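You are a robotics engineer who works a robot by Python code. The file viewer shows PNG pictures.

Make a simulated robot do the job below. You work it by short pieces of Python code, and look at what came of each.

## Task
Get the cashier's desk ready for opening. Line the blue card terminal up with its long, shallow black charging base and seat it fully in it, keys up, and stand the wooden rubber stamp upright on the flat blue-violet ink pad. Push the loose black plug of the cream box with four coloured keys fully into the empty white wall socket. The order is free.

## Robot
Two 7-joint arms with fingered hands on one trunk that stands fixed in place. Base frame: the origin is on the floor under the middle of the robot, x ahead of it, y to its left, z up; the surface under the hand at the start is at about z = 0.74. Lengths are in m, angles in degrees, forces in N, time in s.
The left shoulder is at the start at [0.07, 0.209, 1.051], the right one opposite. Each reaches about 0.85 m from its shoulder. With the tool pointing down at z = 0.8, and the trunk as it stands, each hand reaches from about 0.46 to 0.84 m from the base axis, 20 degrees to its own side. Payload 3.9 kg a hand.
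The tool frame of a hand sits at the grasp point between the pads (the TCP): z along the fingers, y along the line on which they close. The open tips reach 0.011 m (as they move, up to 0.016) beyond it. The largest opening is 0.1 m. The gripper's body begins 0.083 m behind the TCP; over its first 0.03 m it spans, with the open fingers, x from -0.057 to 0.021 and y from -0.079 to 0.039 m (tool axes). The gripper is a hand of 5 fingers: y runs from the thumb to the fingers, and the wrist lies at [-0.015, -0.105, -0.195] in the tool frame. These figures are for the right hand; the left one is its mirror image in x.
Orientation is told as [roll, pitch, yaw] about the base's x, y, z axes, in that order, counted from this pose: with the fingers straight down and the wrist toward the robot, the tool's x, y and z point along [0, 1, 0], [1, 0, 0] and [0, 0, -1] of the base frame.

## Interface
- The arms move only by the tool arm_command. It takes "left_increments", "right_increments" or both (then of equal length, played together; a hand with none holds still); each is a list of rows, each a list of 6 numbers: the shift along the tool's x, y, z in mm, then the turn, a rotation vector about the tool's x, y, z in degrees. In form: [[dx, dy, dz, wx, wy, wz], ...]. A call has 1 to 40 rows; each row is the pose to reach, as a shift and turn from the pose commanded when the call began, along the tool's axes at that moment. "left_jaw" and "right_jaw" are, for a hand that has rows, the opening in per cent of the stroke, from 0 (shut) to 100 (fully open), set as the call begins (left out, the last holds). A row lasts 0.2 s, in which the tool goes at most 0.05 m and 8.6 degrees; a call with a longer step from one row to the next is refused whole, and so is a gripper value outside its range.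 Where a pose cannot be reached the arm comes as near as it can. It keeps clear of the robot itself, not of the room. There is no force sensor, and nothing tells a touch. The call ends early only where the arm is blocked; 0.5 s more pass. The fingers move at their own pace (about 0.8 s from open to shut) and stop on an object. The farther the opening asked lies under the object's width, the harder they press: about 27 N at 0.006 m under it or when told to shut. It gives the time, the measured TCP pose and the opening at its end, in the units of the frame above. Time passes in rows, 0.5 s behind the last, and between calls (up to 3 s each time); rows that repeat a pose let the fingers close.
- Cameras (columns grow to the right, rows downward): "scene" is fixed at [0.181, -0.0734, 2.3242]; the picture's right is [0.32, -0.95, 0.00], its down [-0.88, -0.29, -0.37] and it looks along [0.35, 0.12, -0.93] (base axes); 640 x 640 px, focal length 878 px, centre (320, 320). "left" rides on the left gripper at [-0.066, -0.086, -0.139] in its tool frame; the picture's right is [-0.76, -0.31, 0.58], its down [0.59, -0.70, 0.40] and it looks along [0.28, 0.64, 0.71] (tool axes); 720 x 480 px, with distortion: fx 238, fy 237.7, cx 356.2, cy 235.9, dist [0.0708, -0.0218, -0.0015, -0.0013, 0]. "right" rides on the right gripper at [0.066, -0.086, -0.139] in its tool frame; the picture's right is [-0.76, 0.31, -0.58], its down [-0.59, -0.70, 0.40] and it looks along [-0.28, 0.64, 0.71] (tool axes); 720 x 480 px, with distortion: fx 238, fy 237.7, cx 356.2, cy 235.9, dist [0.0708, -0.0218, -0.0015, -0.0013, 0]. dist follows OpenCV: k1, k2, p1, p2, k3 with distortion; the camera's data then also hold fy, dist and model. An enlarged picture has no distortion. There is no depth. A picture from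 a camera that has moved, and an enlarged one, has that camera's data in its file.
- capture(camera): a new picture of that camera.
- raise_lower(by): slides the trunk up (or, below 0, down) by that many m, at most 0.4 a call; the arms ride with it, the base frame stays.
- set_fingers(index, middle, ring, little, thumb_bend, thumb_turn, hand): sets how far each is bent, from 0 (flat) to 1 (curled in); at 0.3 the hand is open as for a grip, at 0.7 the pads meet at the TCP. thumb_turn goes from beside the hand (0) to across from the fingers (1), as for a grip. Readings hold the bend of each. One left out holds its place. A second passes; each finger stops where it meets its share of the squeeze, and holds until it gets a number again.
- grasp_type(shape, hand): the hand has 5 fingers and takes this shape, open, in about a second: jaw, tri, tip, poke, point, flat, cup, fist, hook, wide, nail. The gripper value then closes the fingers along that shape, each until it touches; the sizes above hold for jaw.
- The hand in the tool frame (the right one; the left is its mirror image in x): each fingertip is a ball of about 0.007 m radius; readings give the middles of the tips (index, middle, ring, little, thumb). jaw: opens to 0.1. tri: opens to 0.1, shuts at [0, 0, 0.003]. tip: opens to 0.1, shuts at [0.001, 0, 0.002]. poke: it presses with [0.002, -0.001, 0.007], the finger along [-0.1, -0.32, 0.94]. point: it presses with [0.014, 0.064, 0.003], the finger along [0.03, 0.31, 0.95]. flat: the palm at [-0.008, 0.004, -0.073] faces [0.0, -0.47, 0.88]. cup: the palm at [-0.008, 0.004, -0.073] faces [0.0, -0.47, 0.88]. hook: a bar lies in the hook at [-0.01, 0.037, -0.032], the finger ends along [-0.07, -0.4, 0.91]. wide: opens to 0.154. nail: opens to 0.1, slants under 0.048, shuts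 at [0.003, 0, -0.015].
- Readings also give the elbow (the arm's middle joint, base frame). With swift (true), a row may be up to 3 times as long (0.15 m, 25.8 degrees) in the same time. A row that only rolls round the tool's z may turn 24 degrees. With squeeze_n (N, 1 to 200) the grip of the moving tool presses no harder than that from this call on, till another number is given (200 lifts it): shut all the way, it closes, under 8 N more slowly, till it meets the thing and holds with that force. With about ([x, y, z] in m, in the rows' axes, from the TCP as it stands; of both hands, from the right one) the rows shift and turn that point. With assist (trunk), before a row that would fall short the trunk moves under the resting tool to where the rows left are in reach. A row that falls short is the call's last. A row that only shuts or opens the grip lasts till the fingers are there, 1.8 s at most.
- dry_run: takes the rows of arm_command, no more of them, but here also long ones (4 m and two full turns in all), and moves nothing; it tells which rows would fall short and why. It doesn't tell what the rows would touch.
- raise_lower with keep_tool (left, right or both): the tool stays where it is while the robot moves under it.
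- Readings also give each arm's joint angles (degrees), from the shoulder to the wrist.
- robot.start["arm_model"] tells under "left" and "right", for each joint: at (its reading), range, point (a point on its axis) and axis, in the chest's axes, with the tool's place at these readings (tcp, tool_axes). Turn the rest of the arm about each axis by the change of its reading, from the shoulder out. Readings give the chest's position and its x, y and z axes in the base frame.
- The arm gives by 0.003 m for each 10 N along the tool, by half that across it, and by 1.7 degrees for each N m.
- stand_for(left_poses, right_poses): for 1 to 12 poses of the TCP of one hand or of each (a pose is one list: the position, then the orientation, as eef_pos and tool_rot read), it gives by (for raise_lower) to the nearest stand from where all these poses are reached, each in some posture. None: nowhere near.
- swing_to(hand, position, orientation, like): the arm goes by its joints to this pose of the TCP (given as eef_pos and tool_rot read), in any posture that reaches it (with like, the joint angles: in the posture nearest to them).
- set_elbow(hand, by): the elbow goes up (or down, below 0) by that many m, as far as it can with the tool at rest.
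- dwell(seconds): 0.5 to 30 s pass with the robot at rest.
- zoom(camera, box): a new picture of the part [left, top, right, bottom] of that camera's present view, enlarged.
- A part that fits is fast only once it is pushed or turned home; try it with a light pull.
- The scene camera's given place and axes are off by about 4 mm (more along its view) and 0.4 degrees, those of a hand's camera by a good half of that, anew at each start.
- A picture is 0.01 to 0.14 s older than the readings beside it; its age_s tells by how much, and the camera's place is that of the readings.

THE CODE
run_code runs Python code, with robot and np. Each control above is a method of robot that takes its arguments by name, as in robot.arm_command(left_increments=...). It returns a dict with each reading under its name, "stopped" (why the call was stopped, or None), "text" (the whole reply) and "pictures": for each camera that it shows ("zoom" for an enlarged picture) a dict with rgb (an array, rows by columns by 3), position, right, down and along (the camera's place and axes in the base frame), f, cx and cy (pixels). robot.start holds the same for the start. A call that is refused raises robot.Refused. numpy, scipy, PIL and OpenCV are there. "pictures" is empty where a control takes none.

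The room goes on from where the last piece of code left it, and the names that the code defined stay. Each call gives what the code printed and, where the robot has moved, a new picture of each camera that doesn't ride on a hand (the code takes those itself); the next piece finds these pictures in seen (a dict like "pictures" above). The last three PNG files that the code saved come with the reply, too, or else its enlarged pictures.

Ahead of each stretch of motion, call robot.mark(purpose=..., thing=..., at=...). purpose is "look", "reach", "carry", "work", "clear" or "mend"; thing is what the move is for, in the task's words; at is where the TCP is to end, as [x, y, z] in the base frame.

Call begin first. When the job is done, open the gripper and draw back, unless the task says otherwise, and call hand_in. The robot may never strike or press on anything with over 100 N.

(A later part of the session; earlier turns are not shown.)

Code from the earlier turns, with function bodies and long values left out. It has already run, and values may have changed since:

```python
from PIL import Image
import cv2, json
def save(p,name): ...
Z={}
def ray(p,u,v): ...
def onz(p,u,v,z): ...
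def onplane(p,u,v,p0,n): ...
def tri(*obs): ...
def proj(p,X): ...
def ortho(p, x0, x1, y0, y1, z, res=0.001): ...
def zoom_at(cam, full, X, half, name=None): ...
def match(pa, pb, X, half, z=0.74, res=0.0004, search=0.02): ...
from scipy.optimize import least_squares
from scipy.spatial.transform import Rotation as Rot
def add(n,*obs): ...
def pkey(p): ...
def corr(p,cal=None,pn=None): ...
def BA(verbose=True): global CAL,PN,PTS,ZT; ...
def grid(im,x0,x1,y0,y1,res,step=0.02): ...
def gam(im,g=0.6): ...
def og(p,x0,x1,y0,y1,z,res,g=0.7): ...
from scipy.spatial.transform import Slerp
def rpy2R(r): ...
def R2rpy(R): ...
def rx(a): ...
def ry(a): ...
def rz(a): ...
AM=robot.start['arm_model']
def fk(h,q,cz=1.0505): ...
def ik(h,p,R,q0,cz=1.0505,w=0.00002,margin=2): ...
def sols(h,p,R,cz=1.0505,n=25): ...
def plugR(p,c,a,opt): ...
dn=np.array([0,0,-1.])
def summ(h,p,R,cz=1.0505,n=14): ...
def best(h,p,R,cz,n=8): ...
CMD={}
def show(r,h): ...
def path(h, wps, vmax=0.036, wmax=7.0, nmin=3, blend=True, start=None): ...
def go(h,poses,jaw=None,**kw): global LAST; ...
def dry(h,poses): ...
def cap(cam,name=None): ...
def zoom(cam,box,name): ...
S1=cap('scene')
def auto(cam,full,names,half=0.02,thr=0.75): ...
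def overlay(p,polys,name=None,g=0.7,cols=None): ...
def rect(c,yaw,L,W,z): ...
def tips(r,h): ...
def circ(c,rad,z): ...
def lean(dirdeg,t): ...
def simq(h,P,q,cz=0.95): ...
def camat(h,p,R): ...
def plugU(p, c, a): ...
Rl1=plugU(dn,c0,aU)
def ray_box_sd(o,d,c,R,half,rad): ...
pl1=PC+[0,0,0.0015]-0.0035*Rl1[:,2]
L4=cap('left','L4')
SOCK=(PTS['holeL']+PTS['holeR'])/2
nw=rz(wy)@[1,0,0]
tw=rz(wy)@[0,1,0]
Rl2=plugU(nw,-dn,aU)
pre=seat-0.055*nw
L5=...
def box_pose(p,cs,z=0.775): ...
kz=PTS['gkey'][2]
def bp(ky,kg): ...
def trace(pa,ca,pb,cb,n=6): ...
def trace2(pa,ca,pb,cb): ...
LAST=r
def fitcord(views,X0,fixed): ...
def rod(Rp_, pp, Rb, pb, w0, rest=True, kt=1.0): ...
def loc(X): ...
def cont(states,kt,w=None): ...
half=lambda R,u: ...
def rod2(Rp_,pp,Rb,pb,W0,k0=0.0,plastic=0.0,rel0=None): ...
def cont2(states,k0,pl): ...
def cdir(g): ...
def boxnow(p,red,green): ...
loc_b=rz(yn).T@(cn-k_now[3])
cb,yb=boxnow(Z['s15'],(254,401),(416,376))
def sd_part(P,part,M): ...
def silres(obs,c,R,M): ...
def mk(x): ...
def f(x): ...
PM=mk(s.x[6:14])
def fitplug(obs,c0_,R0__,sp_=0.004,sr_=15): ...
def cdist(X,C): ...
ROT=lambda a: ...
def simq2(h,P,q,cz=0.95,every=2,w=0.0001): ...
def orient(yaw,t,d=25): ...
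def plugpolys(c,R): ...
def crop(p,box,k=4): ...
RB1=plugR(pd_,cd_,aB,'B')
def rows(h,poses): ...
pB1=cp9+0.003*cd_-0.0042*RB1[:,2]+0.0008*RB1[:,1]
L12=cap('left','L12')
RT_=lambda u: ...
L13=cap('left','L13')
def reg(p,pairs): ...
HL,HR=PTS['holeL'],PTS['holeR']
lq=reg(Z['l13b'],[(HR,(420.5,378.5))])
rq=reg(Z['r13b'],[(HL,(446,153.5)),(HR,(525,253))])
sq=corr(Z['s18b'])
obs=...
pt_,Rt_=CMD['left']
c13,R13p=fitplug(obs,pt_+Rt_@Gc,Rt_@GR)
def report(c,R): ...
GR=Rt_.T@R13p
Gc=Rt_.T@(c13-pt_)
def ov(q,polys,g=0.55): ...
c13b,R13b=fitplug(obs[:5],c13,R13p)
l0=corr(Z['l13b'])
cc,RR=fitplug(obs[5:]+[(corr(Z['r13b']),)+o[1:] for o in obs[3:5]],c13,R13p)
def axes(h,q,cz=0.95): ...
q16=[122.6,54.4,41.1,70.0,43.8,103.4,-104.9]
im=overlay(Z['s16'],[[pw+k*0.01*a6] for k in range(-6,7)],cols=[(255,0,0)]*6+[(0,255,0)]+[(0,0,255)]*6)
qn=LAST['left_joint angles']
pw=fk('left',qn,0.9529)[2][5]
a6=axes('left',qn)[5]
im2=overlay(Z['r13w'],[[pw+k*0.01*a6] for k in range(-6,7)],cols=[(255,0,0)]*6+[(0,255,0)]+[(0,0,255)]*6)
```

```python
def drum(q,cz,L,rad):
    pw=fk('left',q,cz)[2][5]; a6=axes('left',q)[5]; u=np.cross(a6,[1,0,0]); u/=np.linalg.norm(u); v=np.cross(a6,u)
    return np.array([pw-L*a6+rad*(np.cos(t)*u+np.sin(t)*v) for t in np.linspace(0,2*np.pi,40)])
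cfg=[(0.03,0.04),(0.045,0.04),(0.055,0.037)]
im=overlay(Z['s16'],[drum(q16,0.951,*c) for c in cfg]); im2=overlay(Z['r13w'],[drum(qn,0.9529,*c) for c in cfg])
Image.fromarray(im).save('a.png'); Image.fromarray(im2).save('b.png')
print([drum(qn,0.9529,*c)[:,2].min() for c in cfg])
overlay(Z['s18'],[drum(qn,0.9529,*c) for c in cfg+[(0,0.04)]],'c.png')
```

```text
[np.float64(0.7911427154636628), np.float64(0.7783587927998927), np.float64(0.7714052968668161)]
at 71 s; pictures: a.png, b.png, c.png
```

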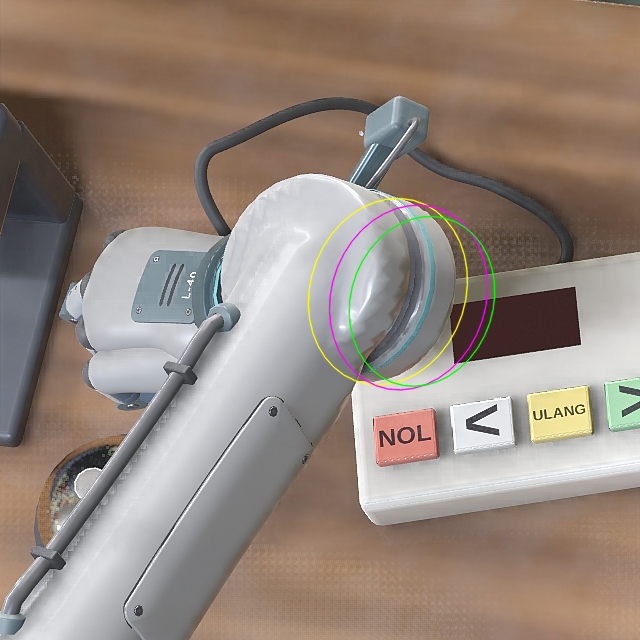

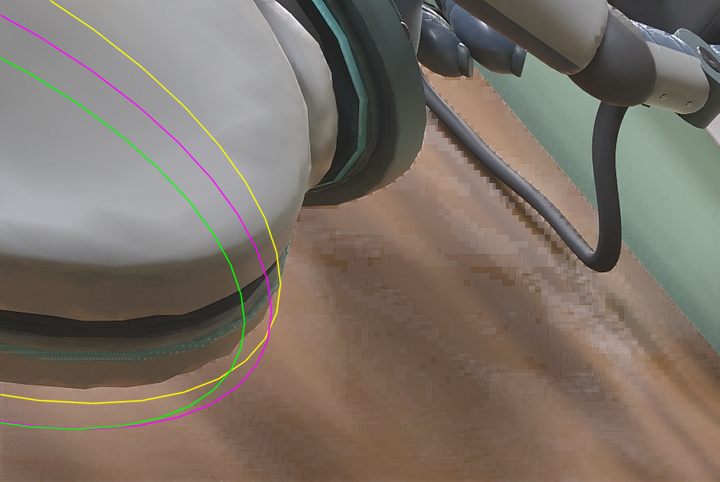

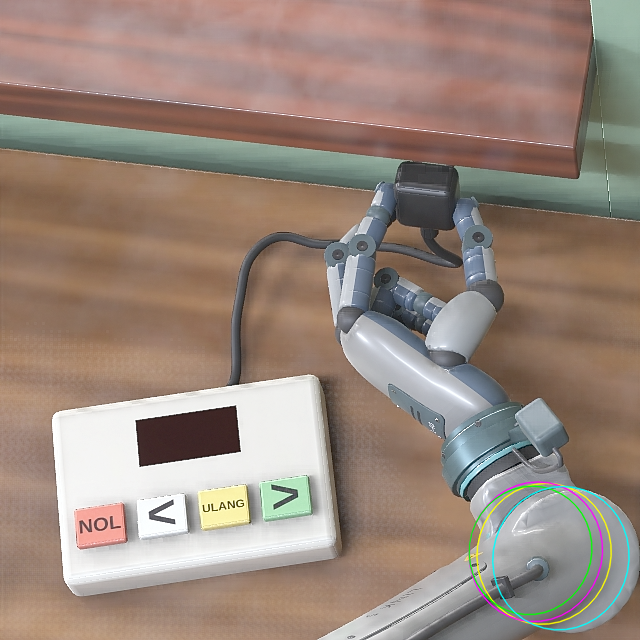

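```python
def tool_for(tipmid,Rplug):
    c=tipmid-Rplug@[0,0,-PM['pl']]; Rt=Rplug@GR.T; return c-Rt@Gc,Rt
Rdes=Rot.from_rotvec(np.radians(-2.2)*nw).as_matrix()@Rot.from_rotvec(np.radians(-7)*tw).as_matrix()@R13p
report(SOCK-0.005*nw-Rdes@[0,0,-PM['pl']],Rdes)
pa,Ra=tool_for(SOCK-0.005*nw+[0,0,0.0003],Rdes); print(pa,R2rpy(Ra))
P=path('left',[(pa-0.004*nw,Ra),(pa,Ra)],vmax=0.007,wmax=2)
q=np.array(LAST['left_joint angles'])
for p,R in P+[(pa+0.026*nw-[0,0,0.002],Ra)]:
    q,e,_=ik('left',p,R,q,0.952,w=0.0001); print(q.round(0),round(e,1),drum(q,0.952,0.028,0.041)[:,2].min().round(3))
rr=dry('left',P+[(pa+0.028*nw,Ra)])
if 'every row is in reach' in rr['text']:
    robot.mark(purpose='work',thing='loose black plug',at=list(map(float,pa+0.024*nw)))
    r=go('left',P)
    L14=cap('left','L14')
    zoom('left',[325,235,435,345],'l14b'); zoom('right',[140,0,220,54],'r14b')
    for n in('l14b','r14b'): Image.fromarray(gam(Z[n]['rgb'],0.7)).save(n+'.png')
```

```text
pins dir: yaw -0.0 pitch -3.1 roll 0.0
centre [-0.036  0.     0.002] tips [array([-5. , -9.5,  0. ]), array([-5. ,  9.5, -0. ])]
[0.8004 0.3169 0.8389] [-97.    2.2 101.5]
[108.  17.  31.  67.   8.  92.  10.] 0.0 0.791
[107.  16.  31.  65.   7.  92.  12.] 0.0 0.783
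[104.  15.  31.  62.   6.  92.  14.] 0.0 0.773
[102.  14.  32.  58.   6.  91.  16.] 0.0 0.763
[100.  13.  32.  55.   5.  91.  16.] 0.0 0.758
[100.  13.  32.  54.   6.  90.  16.] 0.0 0.758
[93. 10. 35. 40.  8. 82. 15.] 0.2 0.756
every row is in reach
left fingertips at the last pose, as now bent (base frame): [[0.827, 0.344, 0.847], [0.828, 0.344, 0.83], [0.781, 0.292, 0.81], [0.774, 0.293, 0.8], [0.835, 0.299, 0.839]]
t 72.5 stopped None left [0.8001 0.3153 0.8393] [-97.0, 2.2, 101.5] open 0.0267 | cmd [0.8004 0.3169 0.8389] [-97.    2.2 101.5]
   q [99.8, 12.9, 32.1, 54.3, 5.4, 90.2, 16.4] elbow [0.352, 0.2585, 0.9775] chest [0.0001, -0.0014, 0.9529]
   bend [0.59, 0.59, 1.0, 1.0, 0.58, 1.0] tips [[-0.0083, 0.0208, 0.0035], [0.0092, 0.0214, 0.0029], [0.0224, -0.0178, -0.055], [0.0326, -0.017, -0.0638], [0.0011, -0.0239, 0.0012]]
at 73 s; pictures: scene, L14.png, l14b.png, r14b.png
```

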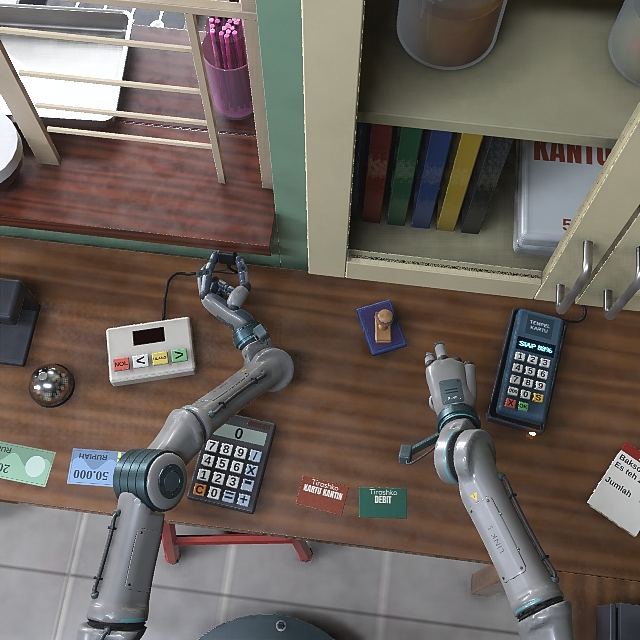

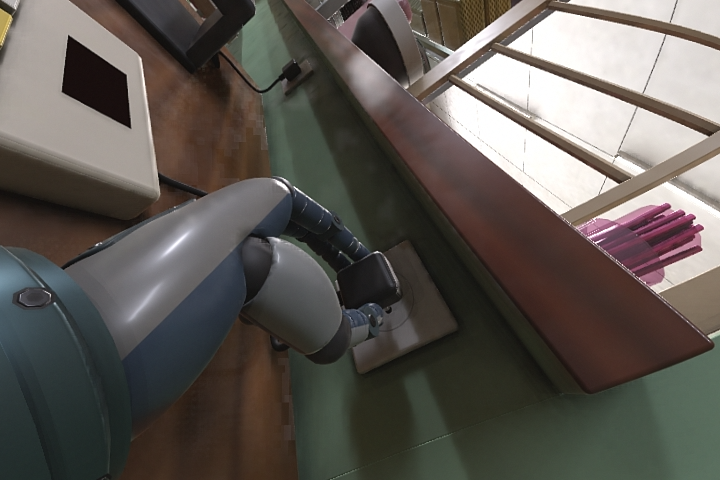

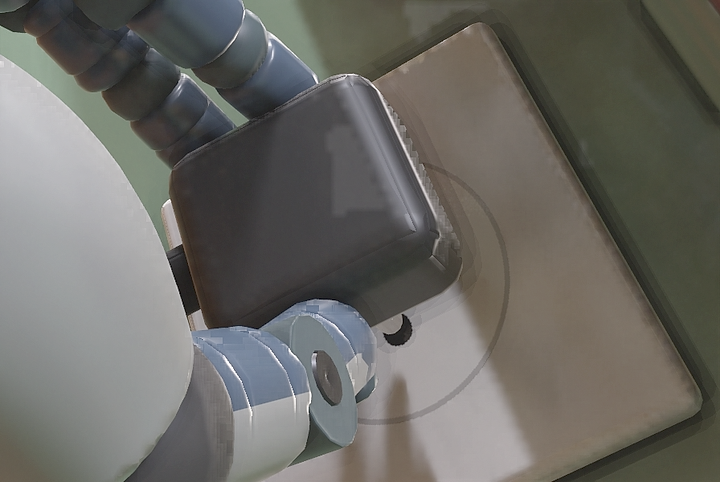

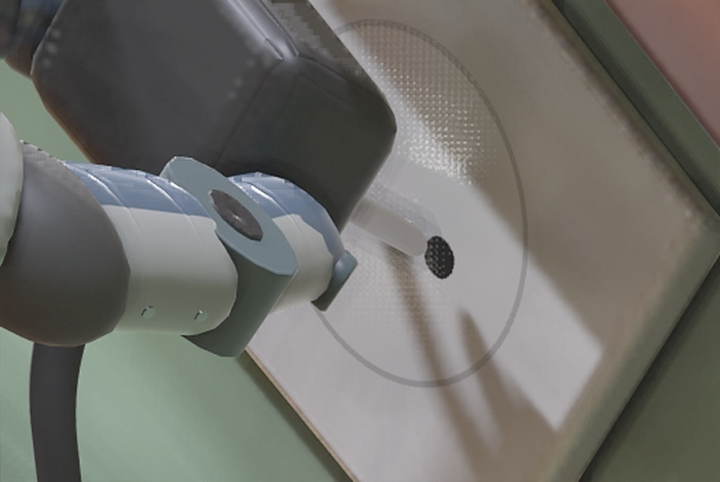

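```python
a=cv2.resize(gam(Z['l14b']['rgb'][290:370,360:440],0.6),None,fx=7,fy=7,interpolation=cv2.INTER_CUBIC); b=cv2.resize(gam(Z['r14b']['rgb'][200:280,380:460],0.9),None,fx=7,fy=7,interpolation=cv2.INTER_CUBIC)
Image.fromarray(np.hstack([a,b])).save('a.png')
lq=reg(Z['l14b'],[(HR,(398,330))]); rq=reg(Z['r14b'],[(HR,(439.5,257.5))])
X,e=tri((lq,391.5,322),(rq,413,238)); d=X-HR; print((np.array([d@nw,d@tw,d[2]])*1000).round(1),e)
obs=[(lq,'b',[(171,178),(190,154),(235,128),(290,99),(335,77),(360,77),(385,98),(410,136),(440,196),(461,250),(455,280),(420,301),(380,323),(205,318),(190,268),(173,208)],1),
 (lq,'s',[(169,252),(182,245),(190,316)],0.5),(lq,'L',[(386,333),(396,333),(403,325),(403,315)],1),
 (rq,'b',[(310,3),(345,48),(380,92),(396,128),(390,152),(365,193),(345,225),(85,157),(55,120),(33,75),(45,35),(62,5)],1),(rq,'L',[(366,199),(400,216),(422,228),(427,245),(412,256),(385,241),(355,225)],1)]
pt_,Rt_=CMD['left']; c14,R14p=fitplug(obs,pt_+Rt_@Gc,Rt_@GR); report(c14,R14p)
```

```text
reg shift [-0.  1.  2.]
reg shift [-0.2  0.3  0.4]
[-6.9 -0.8  1.4] [0.1, 0.1]
rms 1.2 dx [-0.0004 -0.0009  0.0011  0.6844 -0.0148 -0.0116] sd [0.0003 0.0003 0.0001 0.4908 0.4    0.5123]
pins dir: yaw -0.7 pitch -3.2 roll 0.1
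centre [-0.036 -0.001  0.003] tips [array([ -5.7, -10.7,   1.4]), array([-5.4,  8.3,  1.4])]
at 73 s; pictures: a.png
```

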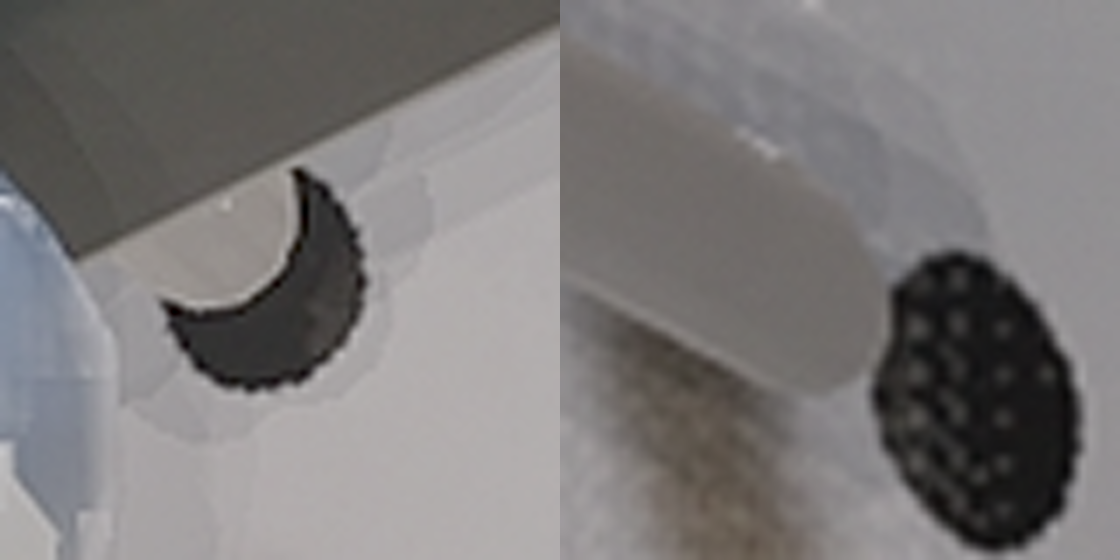

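```python
pb_=pa+0.0009*tw+[0,0,-0.0012]
P=[(pb_+0.001*nw,Ra),(pb_+0.003*nw,Ra),(pb_+0.006*nw,Ra),(pb_+0.009*nw+[0,0,-0.0002],Ra),(pb_+0.012*nw+[0,0,-0.0004],Ra),(pb_+0.0145*nw+[0,0,-0.0006],Ra)]
r=go('left',P)
zoom('left',[325,235,435,345],'l15b'); zoom('right',[140,0,220,54],'r15b')
for n in('l15b','r15b'): Image.fromarray(gam(Z[n]['rgb'],0.7)).save(n+'.png')
```

```text
t 74.1 stopped None left [0.8129 0.3202 0.8367] [-97.1, 2.0, 101.4] open 0.0271 | cmd [0.8144 0.3207 0.8371] [-97.    2.2 101.5]
   q [96.4, 11.5, 33.4, 47.3, 6.5, 86.5, 15.9] elbow [0.3561, 0.2501, 0.9603] chest [-0.0005, 0.0008, 0.9513]
   bend [0.59, 0.59, 1.0, 1.0, 0.58, 1.0] tips [[-0.0068, 0.0215, 0.0042], [0.0092, 0.0214, 0.0029], [0.0224, -0.0178, -0.055], [0.0326, -0.017, -0.0638], [0.0011, -0.0239, 0.0012]]
at 74 s; pictures: scene, l15b.png, r15b.png
```

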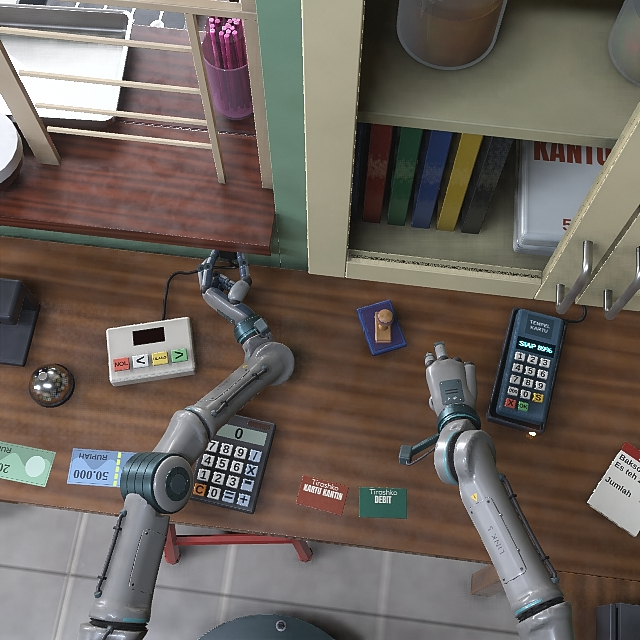

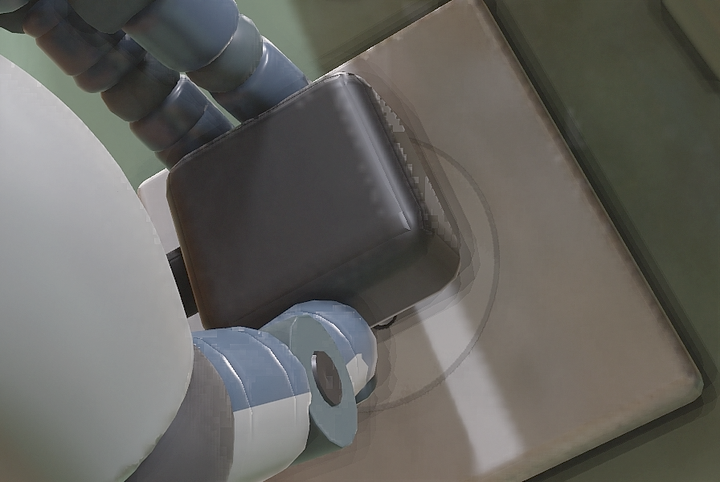

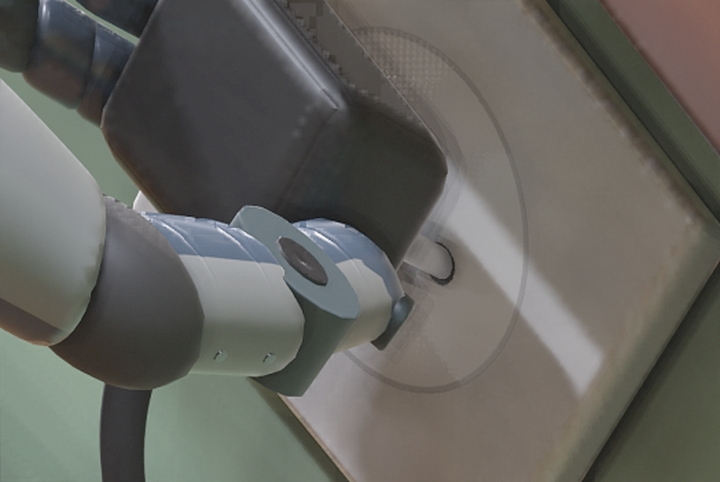

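```python
p1=CMD['left'][0]
P=[(p1+d*nw+[0,0,-min(d,0.011)*0.06],Ra) for d in(0.003,0.006,0.009,0.012,0.0145)]
r=go('left',P)
zoom('left',[325,235,435,345],'l16b'); zoom('right',[140,0,220,54],'r16b')
for n in('l16b','r16b'): Image.fromarray(gam(Z[n]['rgb'],0.7)).save(n+'.png')
zoom('scene',[90,200,290,400],'s19')
```

```text
t 75.3 stopped None left [0.8206 0.3221 0.836 ] [-97.2, 2.1, 101.4] open 0.0276 | cmd [0.8286 0.3236 0.8365] [-97.    2.2 101.5]
   q [93.0, 10.0, 34.8, 40.2, 7.6, 82.9, 15.3] elbow [0.3593, 0.2414, 0.9406] chest [-0.0032, -0.0012, 0.9522]
   bend [0.6, 0.59, 1.0, 1.0, 0.58, 1.0] tips [[-0.0074, 0.0207, 0.0042], [0.0092, 0.0214, 0.0029], [0.0224, -0.0178, -0.055], [0.0326, -0.017, -0.0638], [0.0011, -0.0239, 0.0012]]
at 75 s; pictures: scene, l16b.png, r16b.png, s19.png
```

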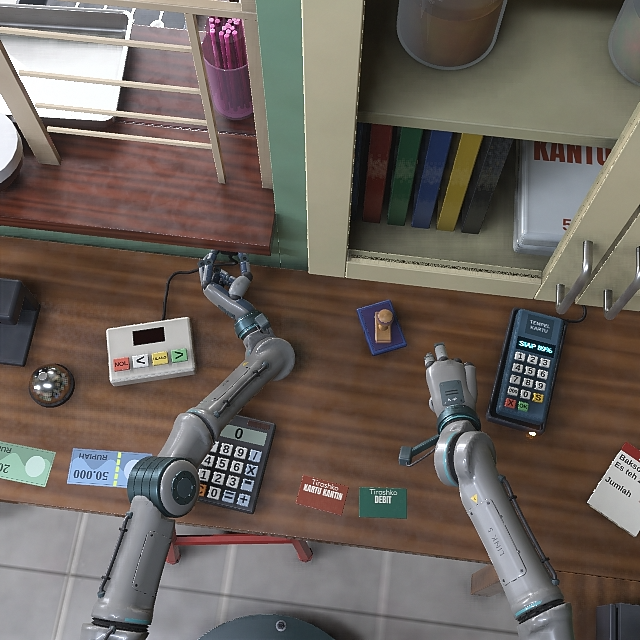

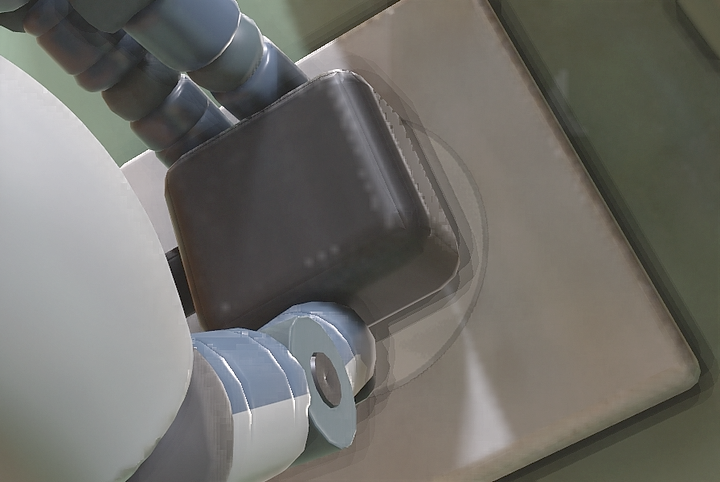

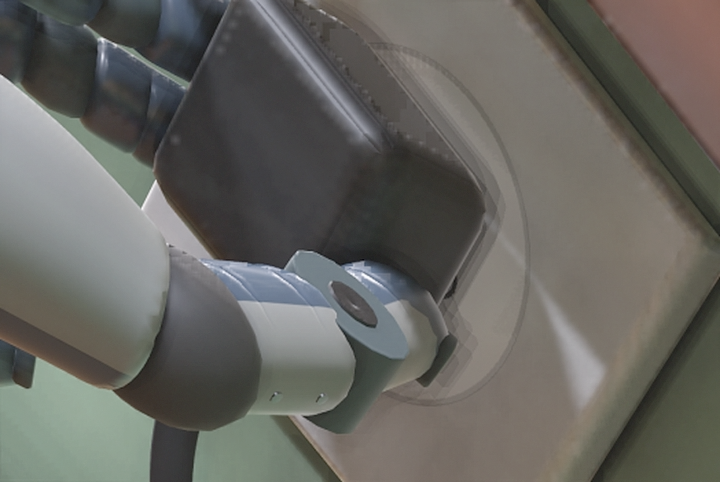

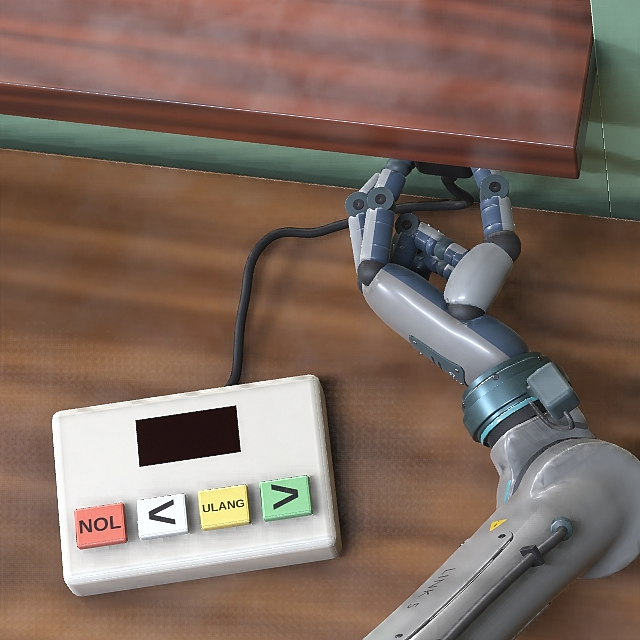

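```python
# socket ring radius from an earlier registered view
rq14=reg(Z['r14b'],[(HR,(439.5,257.5))])
ring=np.array([onplane(rq14,u,v,SOCK,nw) for u,v in[(525,240),(520,300),(490,360),(430,385),(380,372),(340,340),(490,100),(420,33),(370,19)]]); print(np.linalg.norm(ring-SOCK,axis=1))
RR_=np.linalg.norm(ring-SOCK,axis=1).mean()
lq14=reg(Z['l14b'],[(HR,(398,330))])
cornerTR=onplane(lq14,701,402,SOCK,nw); print(loc(cornerTR[None]))
def regring(p,pts,extra=()):
    q=corr(p); o=q['position'].copy(); d0=SOCK-o; d0/=np.linalg.norm(d0)
    def f(x):
        q['position']=o+x
        r_=[(np.linalg.norm(onplane(q,u,v,SOCK,nw)-SOCK)-RR_)/0.0002 for u,v in pts]
        for X,uv in extra: r_+=list((onplane(q,*uv,SOCK,nw)-X)/0.0004)
        return np.array(r_+list(x/0.003))
    s=least_squares(f,np.zeros(3),x_scale=0.001); f(s.x); print('ring reg',(s.x*1000).round(1),np.abs(s.fun).max().round(1)); return q
lq=regring(Z['l16b'],[(420,126),(455,155),(480,200),(488,250),(478,300),(450,347),(410,377),(380,389)],[(cornerTR,(699,375))])
rq=regring(Z['r16b'],[(380,44),(430,58),(480,105),(515,175),(529,260),(520,330),(490,380),(440,403),(400,398)])
obs=[(lq,'b',[(166,176),(188,150),(235,124),(290,94),(330,73),(355,73),(380,96),(405,136),(437,198),(458,250),(452,282),(418,303),(378,324),(202,320),(186,268),(168,206)],1),
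 (lq,'s',[(166,255),(178,248),(187,316)],0.5),
 (rq,'b',[(350,28),(400,85),(450,150),(484,200),(480,225),(460,265),(440,300),(215,250),(180,208),(156,170),(170,125),(200,65),(228,10)],1)]
c16,R16p=fitplug(obs,SOCK-0.013*nw,R14p); report(c16,R16p); print('gap mm',(-(c16-SOCK)@nw-PM['h'][2])*1000)
zoom('scene',[120,315,180,355],'s19b')
```

```text
reg shift [-0.2  0.3  0.4]
[0.0248 0.0253 0.0256 0.0251 0.025  0.025  0.0256 0.0252 0.0255]
reg shift [-0.  1.  2.]
[[-0.    -0.042  0.042]]
ring reg [-1.5  0.8  2.8] 2.0
ring reg [-0.9 -0.3  1. ] 1.0
rms 1.59 dx [-0.0036 -0.001   0.0001 -1.2502  2.4597 -0.623 ] sd [0.0003 0.0003 0.0002 1.6058 1.2676 0.7711]
pins dir: yaw 0.5 pitch -0.7 roll -0.6
centre [-0.017 -0.     0.   ] tips [array([14.2, -9.4, -0.4]), array([14.1,  9.6, -0.2])]
gap mm 4.869938369460052
at 75 s; pictures: s19b.png
```

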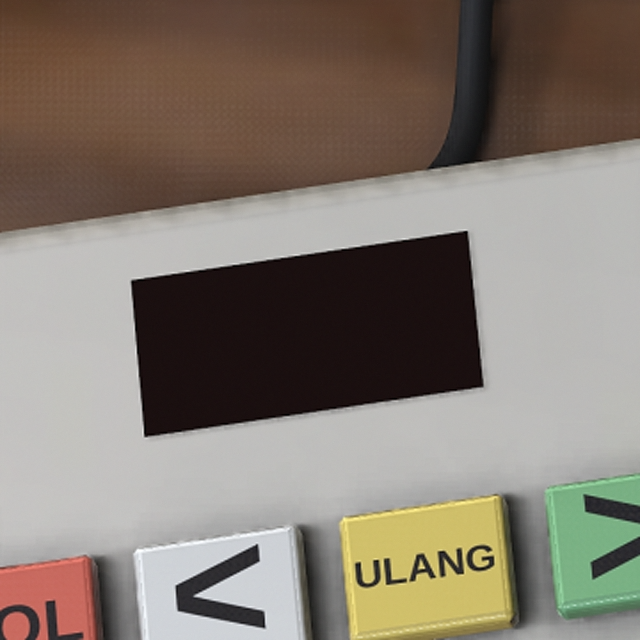

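```python
p1=CMD['left'][0]
P=[(p1+d*nw,Ra) for d in(0.0025,0.005,0.007)]
r=go('left',P)
zoom('left',[325,235,435,345],'l17b'); zoom('right',[140,0,220,54],'r17b')
for n in('l17b','r17b'): Image.fromarray(gam(Z[n]['rgb'],0.7)).save(n+'.png')
zoom('scene',[90,200,290,400],'s20')
```

```text
t 76.2 stopped None left [0.8259 0.3231 0.8354] [-97.4, 2.3, 101.7] open 0.0276 | cmd [0.8355 0.325  0.8365] [-97.    2.2 101.5]
   q [90.8, 8.7, 35.7, 35.6, 8.5, 80.7, 14.9] elbow [0.3576, 0.2317, 0.9311] chest [-0.0048, -0.0019, 0.9521]
   bend [0.59, 0.59, 1.0, 1.0, 0.58, 1.0] tips [[-0.009, 0.0204, 0.0037], [0.0073, 0.021, 0.0029], [0.0224, -0.0178, -0.055], [0.0326, -0.017, -0.0638], [0.0011, -0.0239, 0.0012]]
at 76 s; pictures: scene, l17b.png, r17b.png, s20.png
```

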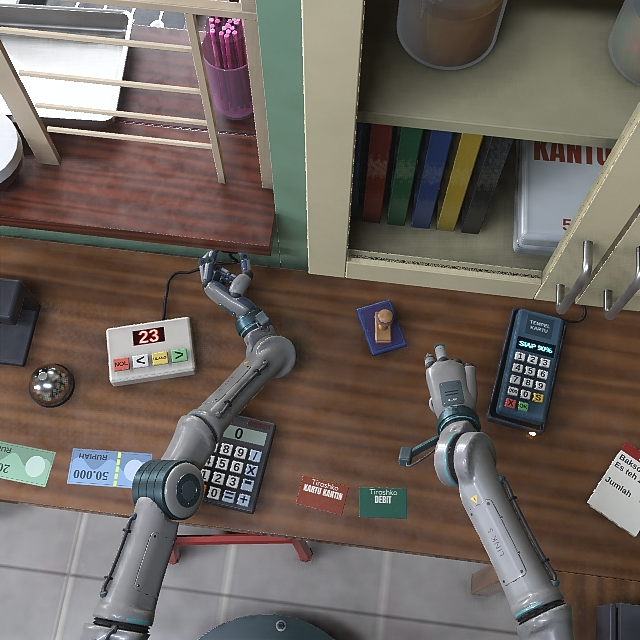

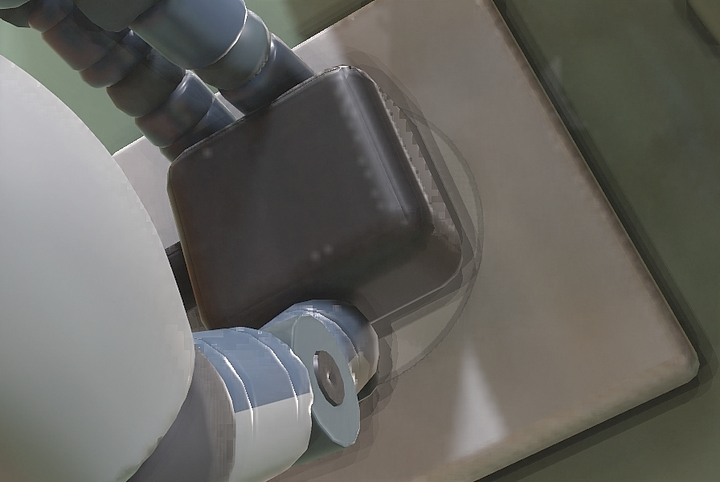

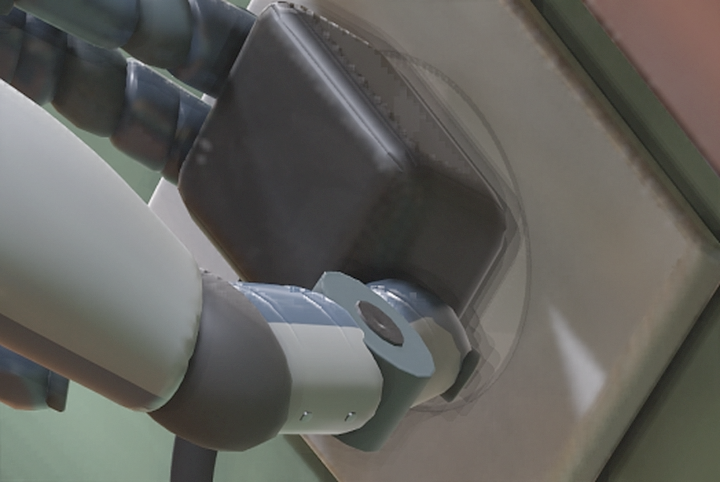

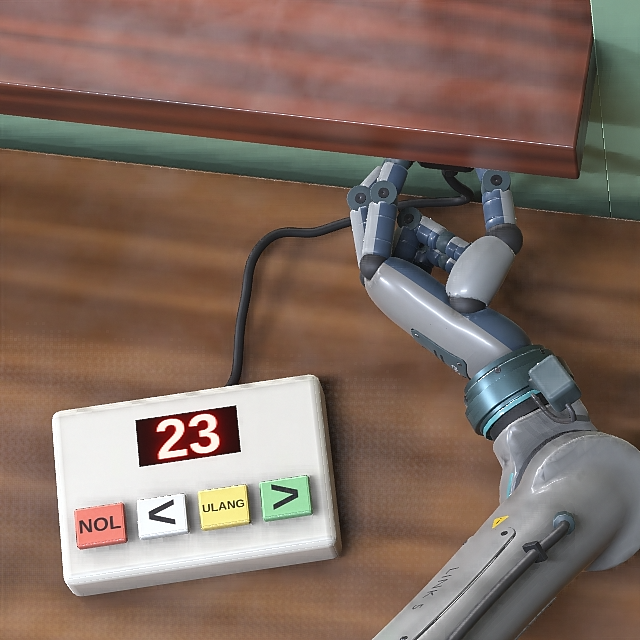

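```python
lq=regring(Z['l17b'],[(410,112),(450,145),(473,185),(482,240),(473,295),(445,340),(405,370),(383,380)],[(cornerTR,(698,366))])
rq=regring(Z['r17b'],[(385,51),(430,65),(480,111),(515,181),(530,265),(520,337),(490,387),(440,410)])
obs=[(lq,'b',[(168,172),(190,147),(237,120),(290,91),(333,68),(357,69),(383,93),(408,133),(440,196),(461,245),(455,277),(420,299),(380,321),(204,320),(188,266),(170,203)],1),
 (lq,'s',[(166,250),(179,243),(188,311)],0.5),
 (rq,'b',[(278,2),(325,17),(370,50),(420,108),(470,172),(505,222),(501,246),(480,287),(460,318),(236,274),(203,232),(179,190),(193,145),(222,85),(252,26)],1)]
c17,R17p=fitplug(obs,SOCK-0.013*nw,R16p); report(c17,R17p); print('gap mm',(-(c17-SOCK)@nw-PM['h'][2])*1000, 'moved',(c17-c16)@nw*1000)
```

```text
ring reg [0.6 2.  2.8] 2.3
ring reg [1.3 0.4 0.4] 0.8
rms 1.28 dx [ 0.0004 -0.0001  0.     -0.7358 -0.86    0.5356] sd [0.0003 0.0003 0.0002 1.6215 1.2378 0.7702]
pins dir: yaw 1.3 pitch -1.6 roll -0.1
centre [-0.013 -0.     0.   ] tips [array([18.4, -9. , -0.8]), array([18. , 10. , -0.8])]
gap mm 0.7962362428197249 moved 4.073702126640328
at 76 s; pictures: none, as the robot has not moved
```

```python
p1=CMD['left'][0]
r=go('left',[(p1+d*nw,Ra) for d in(0.002,0.004)])
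zoom('left',[325,235,435,345],'l18b'); zoom('right',[140,0,220,54],'r18b')
def shift(a,b,box,s=25):
    l,t,r_,bt=box; A=cv2.cvtColor(a['rgb'],cv2.COLOR_RGB2GRAY).astype(np.float32); B=cv2.cvtColor(b['rgb'],cv2.COLOR_RGB2GRAY).astype(np.float32)
    m=cv2.matchTemplate(B[t-s:bt+s,l-s:r_+s],A[t:bt,l:r_],cv2.TM_CCOEFF_NORMED); _,sc,_,(j,i)=cv2.minMaxLoc(m); return j-s,i-s,round(sc,2)
print('plug',shift(Z['r17b'],Z['r18b'],(230,30,420,200)),'ring/plate',shift(Z['r17b'],Z['r18b'],(515,120,694,380)))
Image.fromarray(np.vstack([gam(Z['r17b']['rgb'],0.7),gam(Z['r18b']['rgb'],0.7)])).save('a.png')
Image.fromarray(gam(Z['l18b']['rgb'],0.7)).save('b.png')
```

```text
t 76.8 stopped None left [0.8263 0.3231 0.8355] [-97.3, 2.5, 101.7] open 0.0284 | cmd [0.8394 0.3258 0.8365] [-97.    2.2 101.5]
   q [89.7, 8.1, 36.2, 33.3, 9.0, 79.7, 14.6] elbow [0.3602, 0.2329, 0.9258] chest [-0.0056, -0.0023, 0.9526]
   bend [0.59, 0.59, 1.0, 1.0, 0.58, 1.0] tips [[-0.009, 0.0204, 0.0037], [0.0073, 0.021, 0.0029], [0.0224, -0.0178, -0.055], [0.0326, -0.017, -0.0638], [0.0016, -0.0226, 0.0017]]
plug (3, 12, 0.98) ring/plate (1, 10, 0.99)
at 77 s; pictures: scene, r18b.png, a.png, b.png
```

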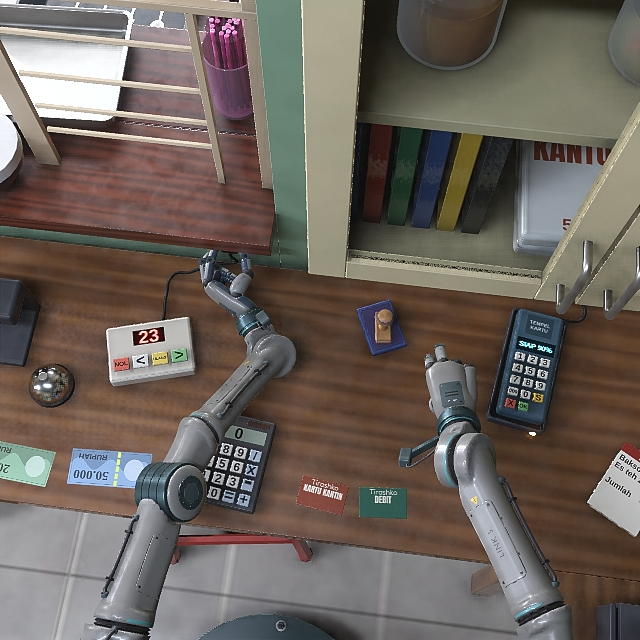

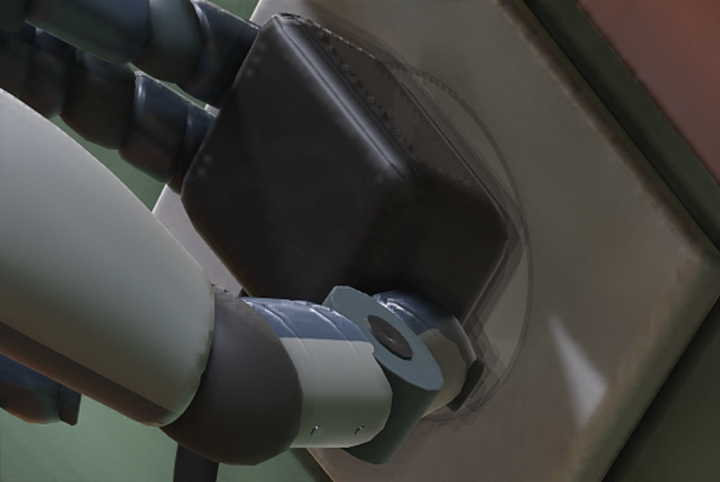

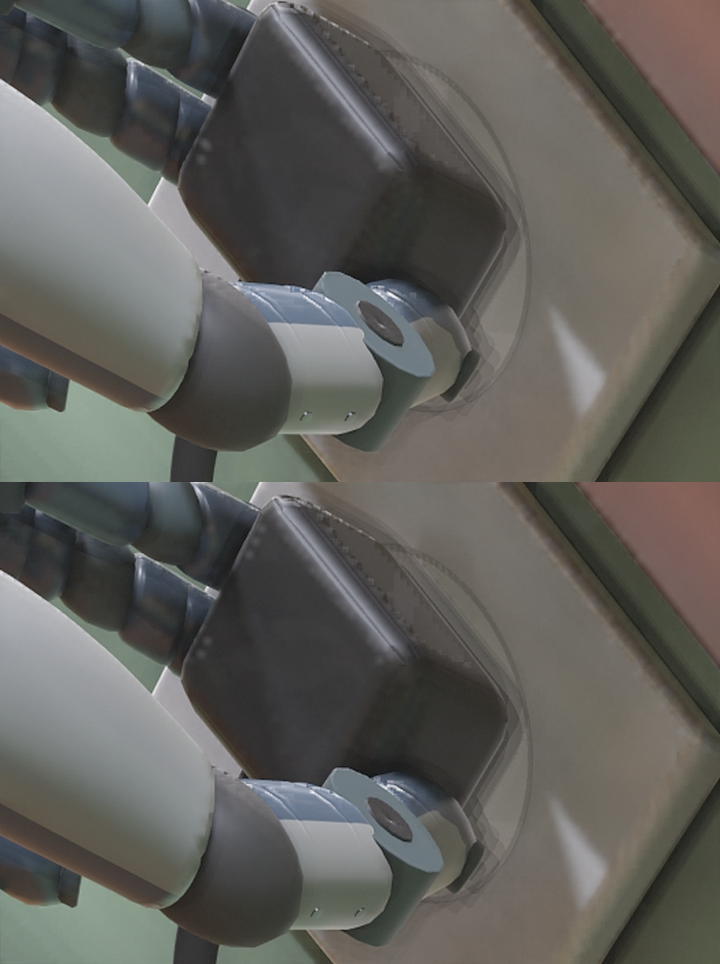

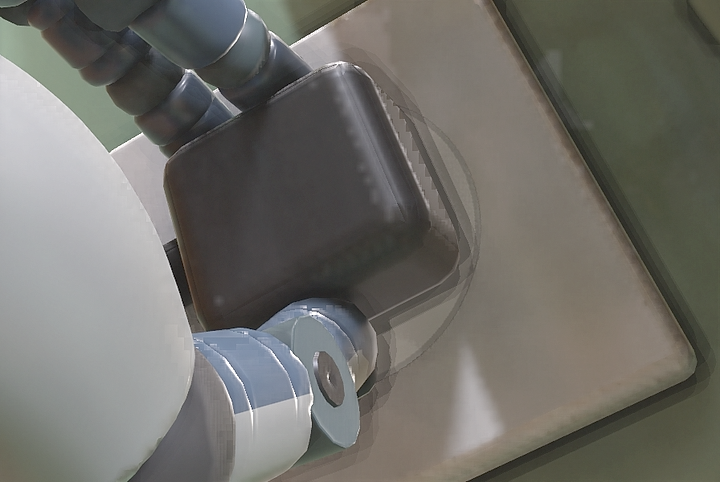

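```python
p1=CMD['left'][0]; pu=p1-0.0115*nw
pend=SOCK-0.21*nw+np.array([0,0,0.115]); Rend=plugR(nw,dn,25,'B')
robot.mark(purpose='clear',thing='loose black plug',at=list(map(float,pend)))
r=go('left',[(p1-0.006*nw,Ra),(pu,Ra)])
r=go('left',[(pu,Ra)],jaw=56)
if r['left_opening']>0.047:
    sl=Slerp([0,1],Rot.from_matrix([Ra,Rend]))
    P=path('left',[(pu-0.045*nw+[0,0,0.006],sl(0.15).as_matrix()),(pu-0.10*nw+[0,0,0.04],sl(0.55).as_matrix()),(pend,Rend)],vmax=0.025,wmax=5)
    rr=dry('left',P)
    if 'every row is in reach' in rr['text']: r=go('left',P)
L19=cap('left','L19'); zoom('right',[140,0,220,54],'r19b'); Image.fromarray(gam(Z['r19b']['rgb'],0.7)).save('r19b.png')
```

```text
t 77.6 stopped None left [0.8255 0.3217 0.8371] [-97.1, 2.3, 101.4] open 0.0273 | cmd [0.8281 0.3235 0.8365] [-97.    2.2 101.5]
   q [92.7, 9.7, 35.0, 39.1, 8.0, 82.1, 15.1] elbow [0.3588, 0.2392, 0.9403] chest [-0.0009, 0.0006, 0.9515]
   bend [0.59, 0.59, 1.0, 1.0, 0.58, 1.0] tips [[-0.0085, 0.0217, 0.0039], [0.0073, 0.021, 0.0029], [0.0224, -0.0178, -0.055], [0.0326, -0.017, -0.0638], [0.0016, -0.0226, 0.0017]]
t 78.9 stopped None left [0.8286 0.3228 0.8363] [-97.0, 2.2, 101.4] open 0.0565 | cmd [0.8281 0.3235 0.8365] [-97.    2.2 101.5]
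   q [92.1, 9.4, 35.4, 37.5, 8.2, 81.1, 14.9] elbow [0.3583, 0.2399, 0.9404] chest [-0.0, -0.0006, 0.9524]
   bend [0.48, 0.48, 0.95, 0.98, 0.46, 1.0] tips [[-0.0079, 0.0353, 0.0042], [0.0089, 0.0349, 0.0032], [0.0238, -0.017, -0.0428], [0.0329, -0.0172, -0.0528], [0.0003, -0.0361, 0.0031]]
every row is in reach
left fingertips at the last pose, as now bent (base frame): [[0.638, 0.321, 0.963], [0.629, 0.319, 0.947], [0.593, 0.259, 0.953], [0.58, 0.256, 0.949], [0.647, 0.25, 0.955]]
t 81.6 stopped None left [0.6385 0.2852 0.9557] [-65.0, 0.1, 101.5] open 0.056 | cmd [0.6375 0.2852 0.9566] [-65.    0.  101.5]
   q [146.3, 30.3, 33.8, 107.0, 31.1, 102.0, -22.3] elbow [0.2325, 0.3406, 1.1488] chest [-0.0002, -0.0, 0.9506]
   bend [0.48, 0.48, 0.93, 0.96, 0.47, 1.0] tips [[-0.0079, 0.0353, 0.0042], [0.0089, 0.0349, 0.0032], [0.0241, -0.0168, -0.0396], [0.0327, -0.0158, -0.049], [0.0003, -0.0361, 0.0031]]
at 82 s; pictures: scene, L19.png, r19b.png
```

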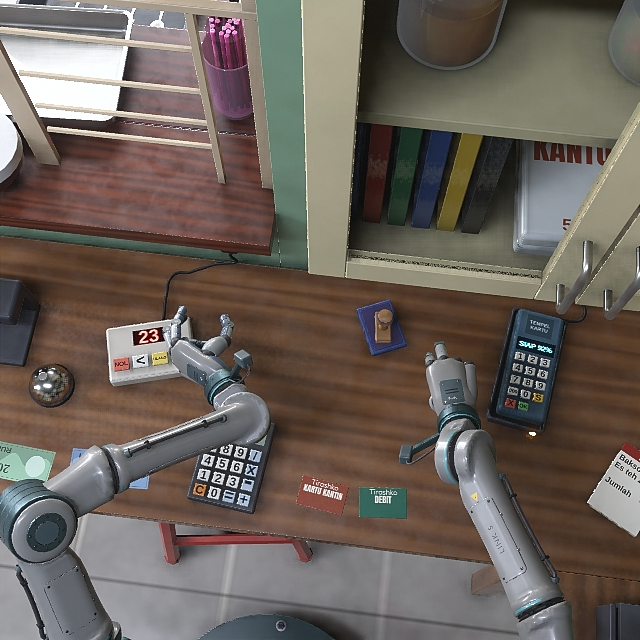

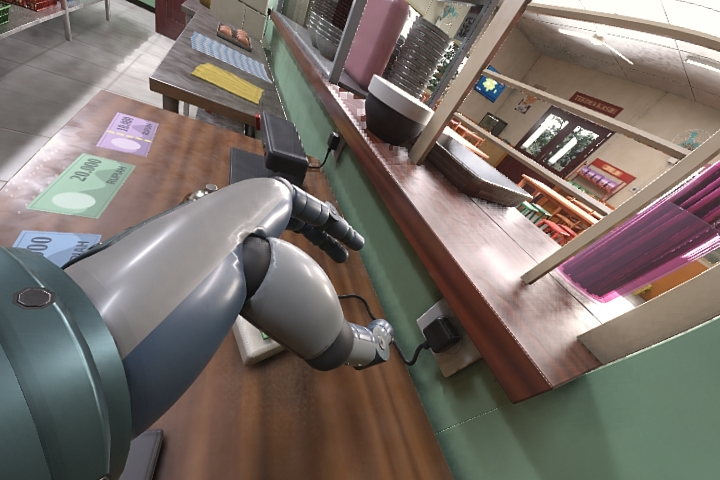

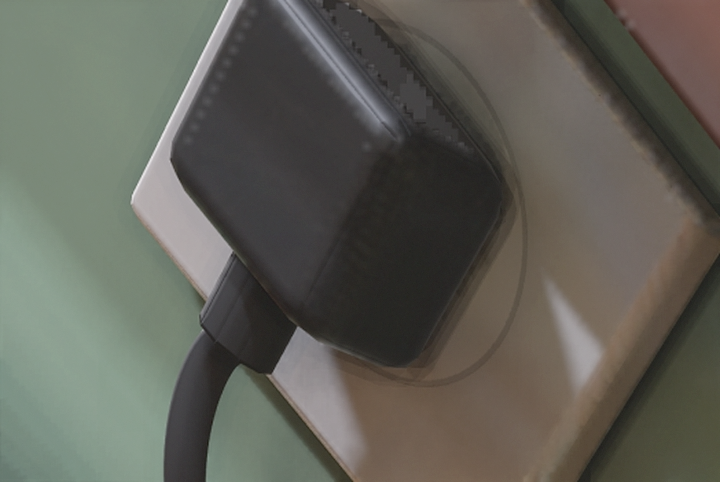

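```python
zoom('scene',[345,290,595,440],'f1'); zoom('scene',[0,290,290,530],'f2'); zoom('right',[195,185,420,480],'f3')
q=corr(Z['f2']); k=[onz(q,*proj(q,cb+rz(yb)@(-loc_b))[0],kz)]
print(shift(Z['s20'],robot.zoom(camera='scene',box=[90,200,290,400])['pictures']['zoom'],(60,490,200,580)))
print(shift(Z['s7'],robot.zoom(camera='scene',box=[460,295,610,445])['pictures']['zoom'],(180,240,400,500)))
print(shift(Z['s11_stamp'],robot.zoom(camera='scene',box=[340,285,430,375])['pictures']['zoom'],(150,140,440,460)))
Sf=cap('scene'); print('bell',shift(S1,Sf,(28,362,76,410),s=10),'calc',shift(S1,Sf,(188,465,255,515),s=10))
```

```text
(0, 0, 1.0)
(0, 0, 0.97)
(0, 0, 0.99)
bell (0, 0, 0.92) calc (0, 0, 0.99)
at 82 s; pictures: f1.png, f2.png, f3.png
```

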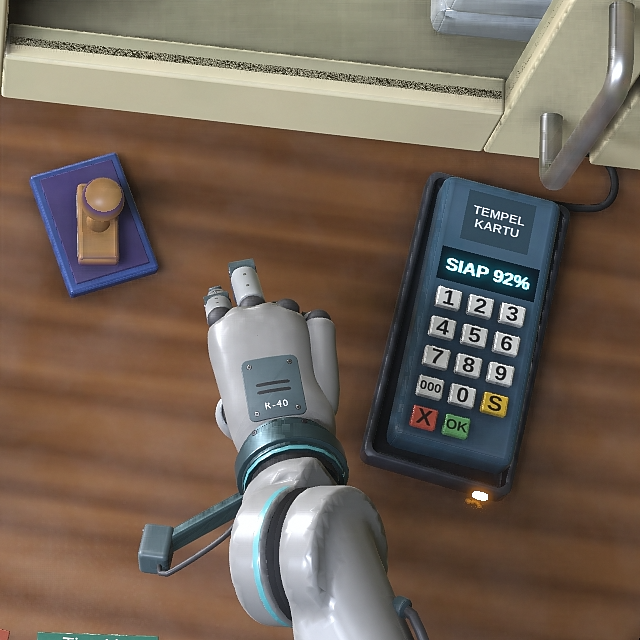

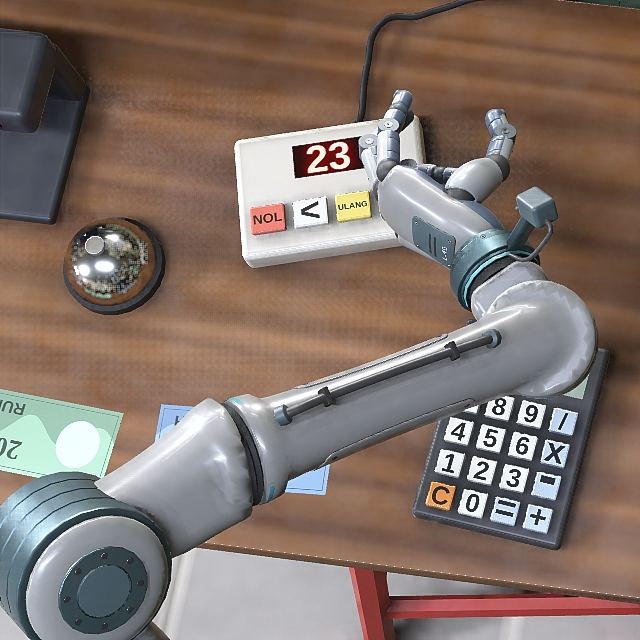

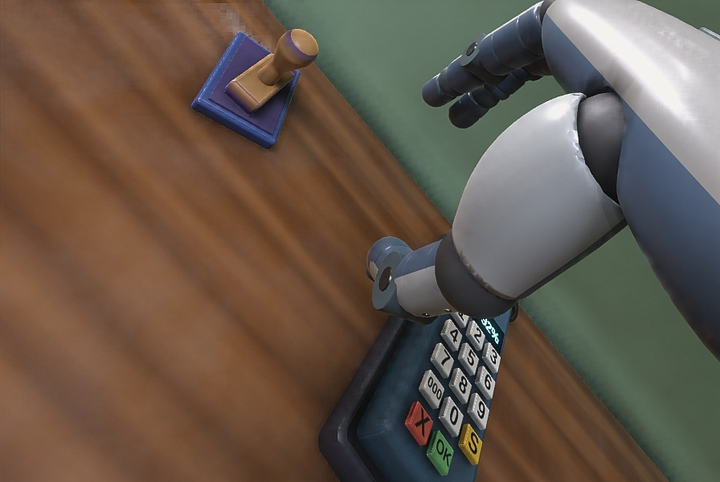

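Request:
hand_in()

```text
Handed in.
```

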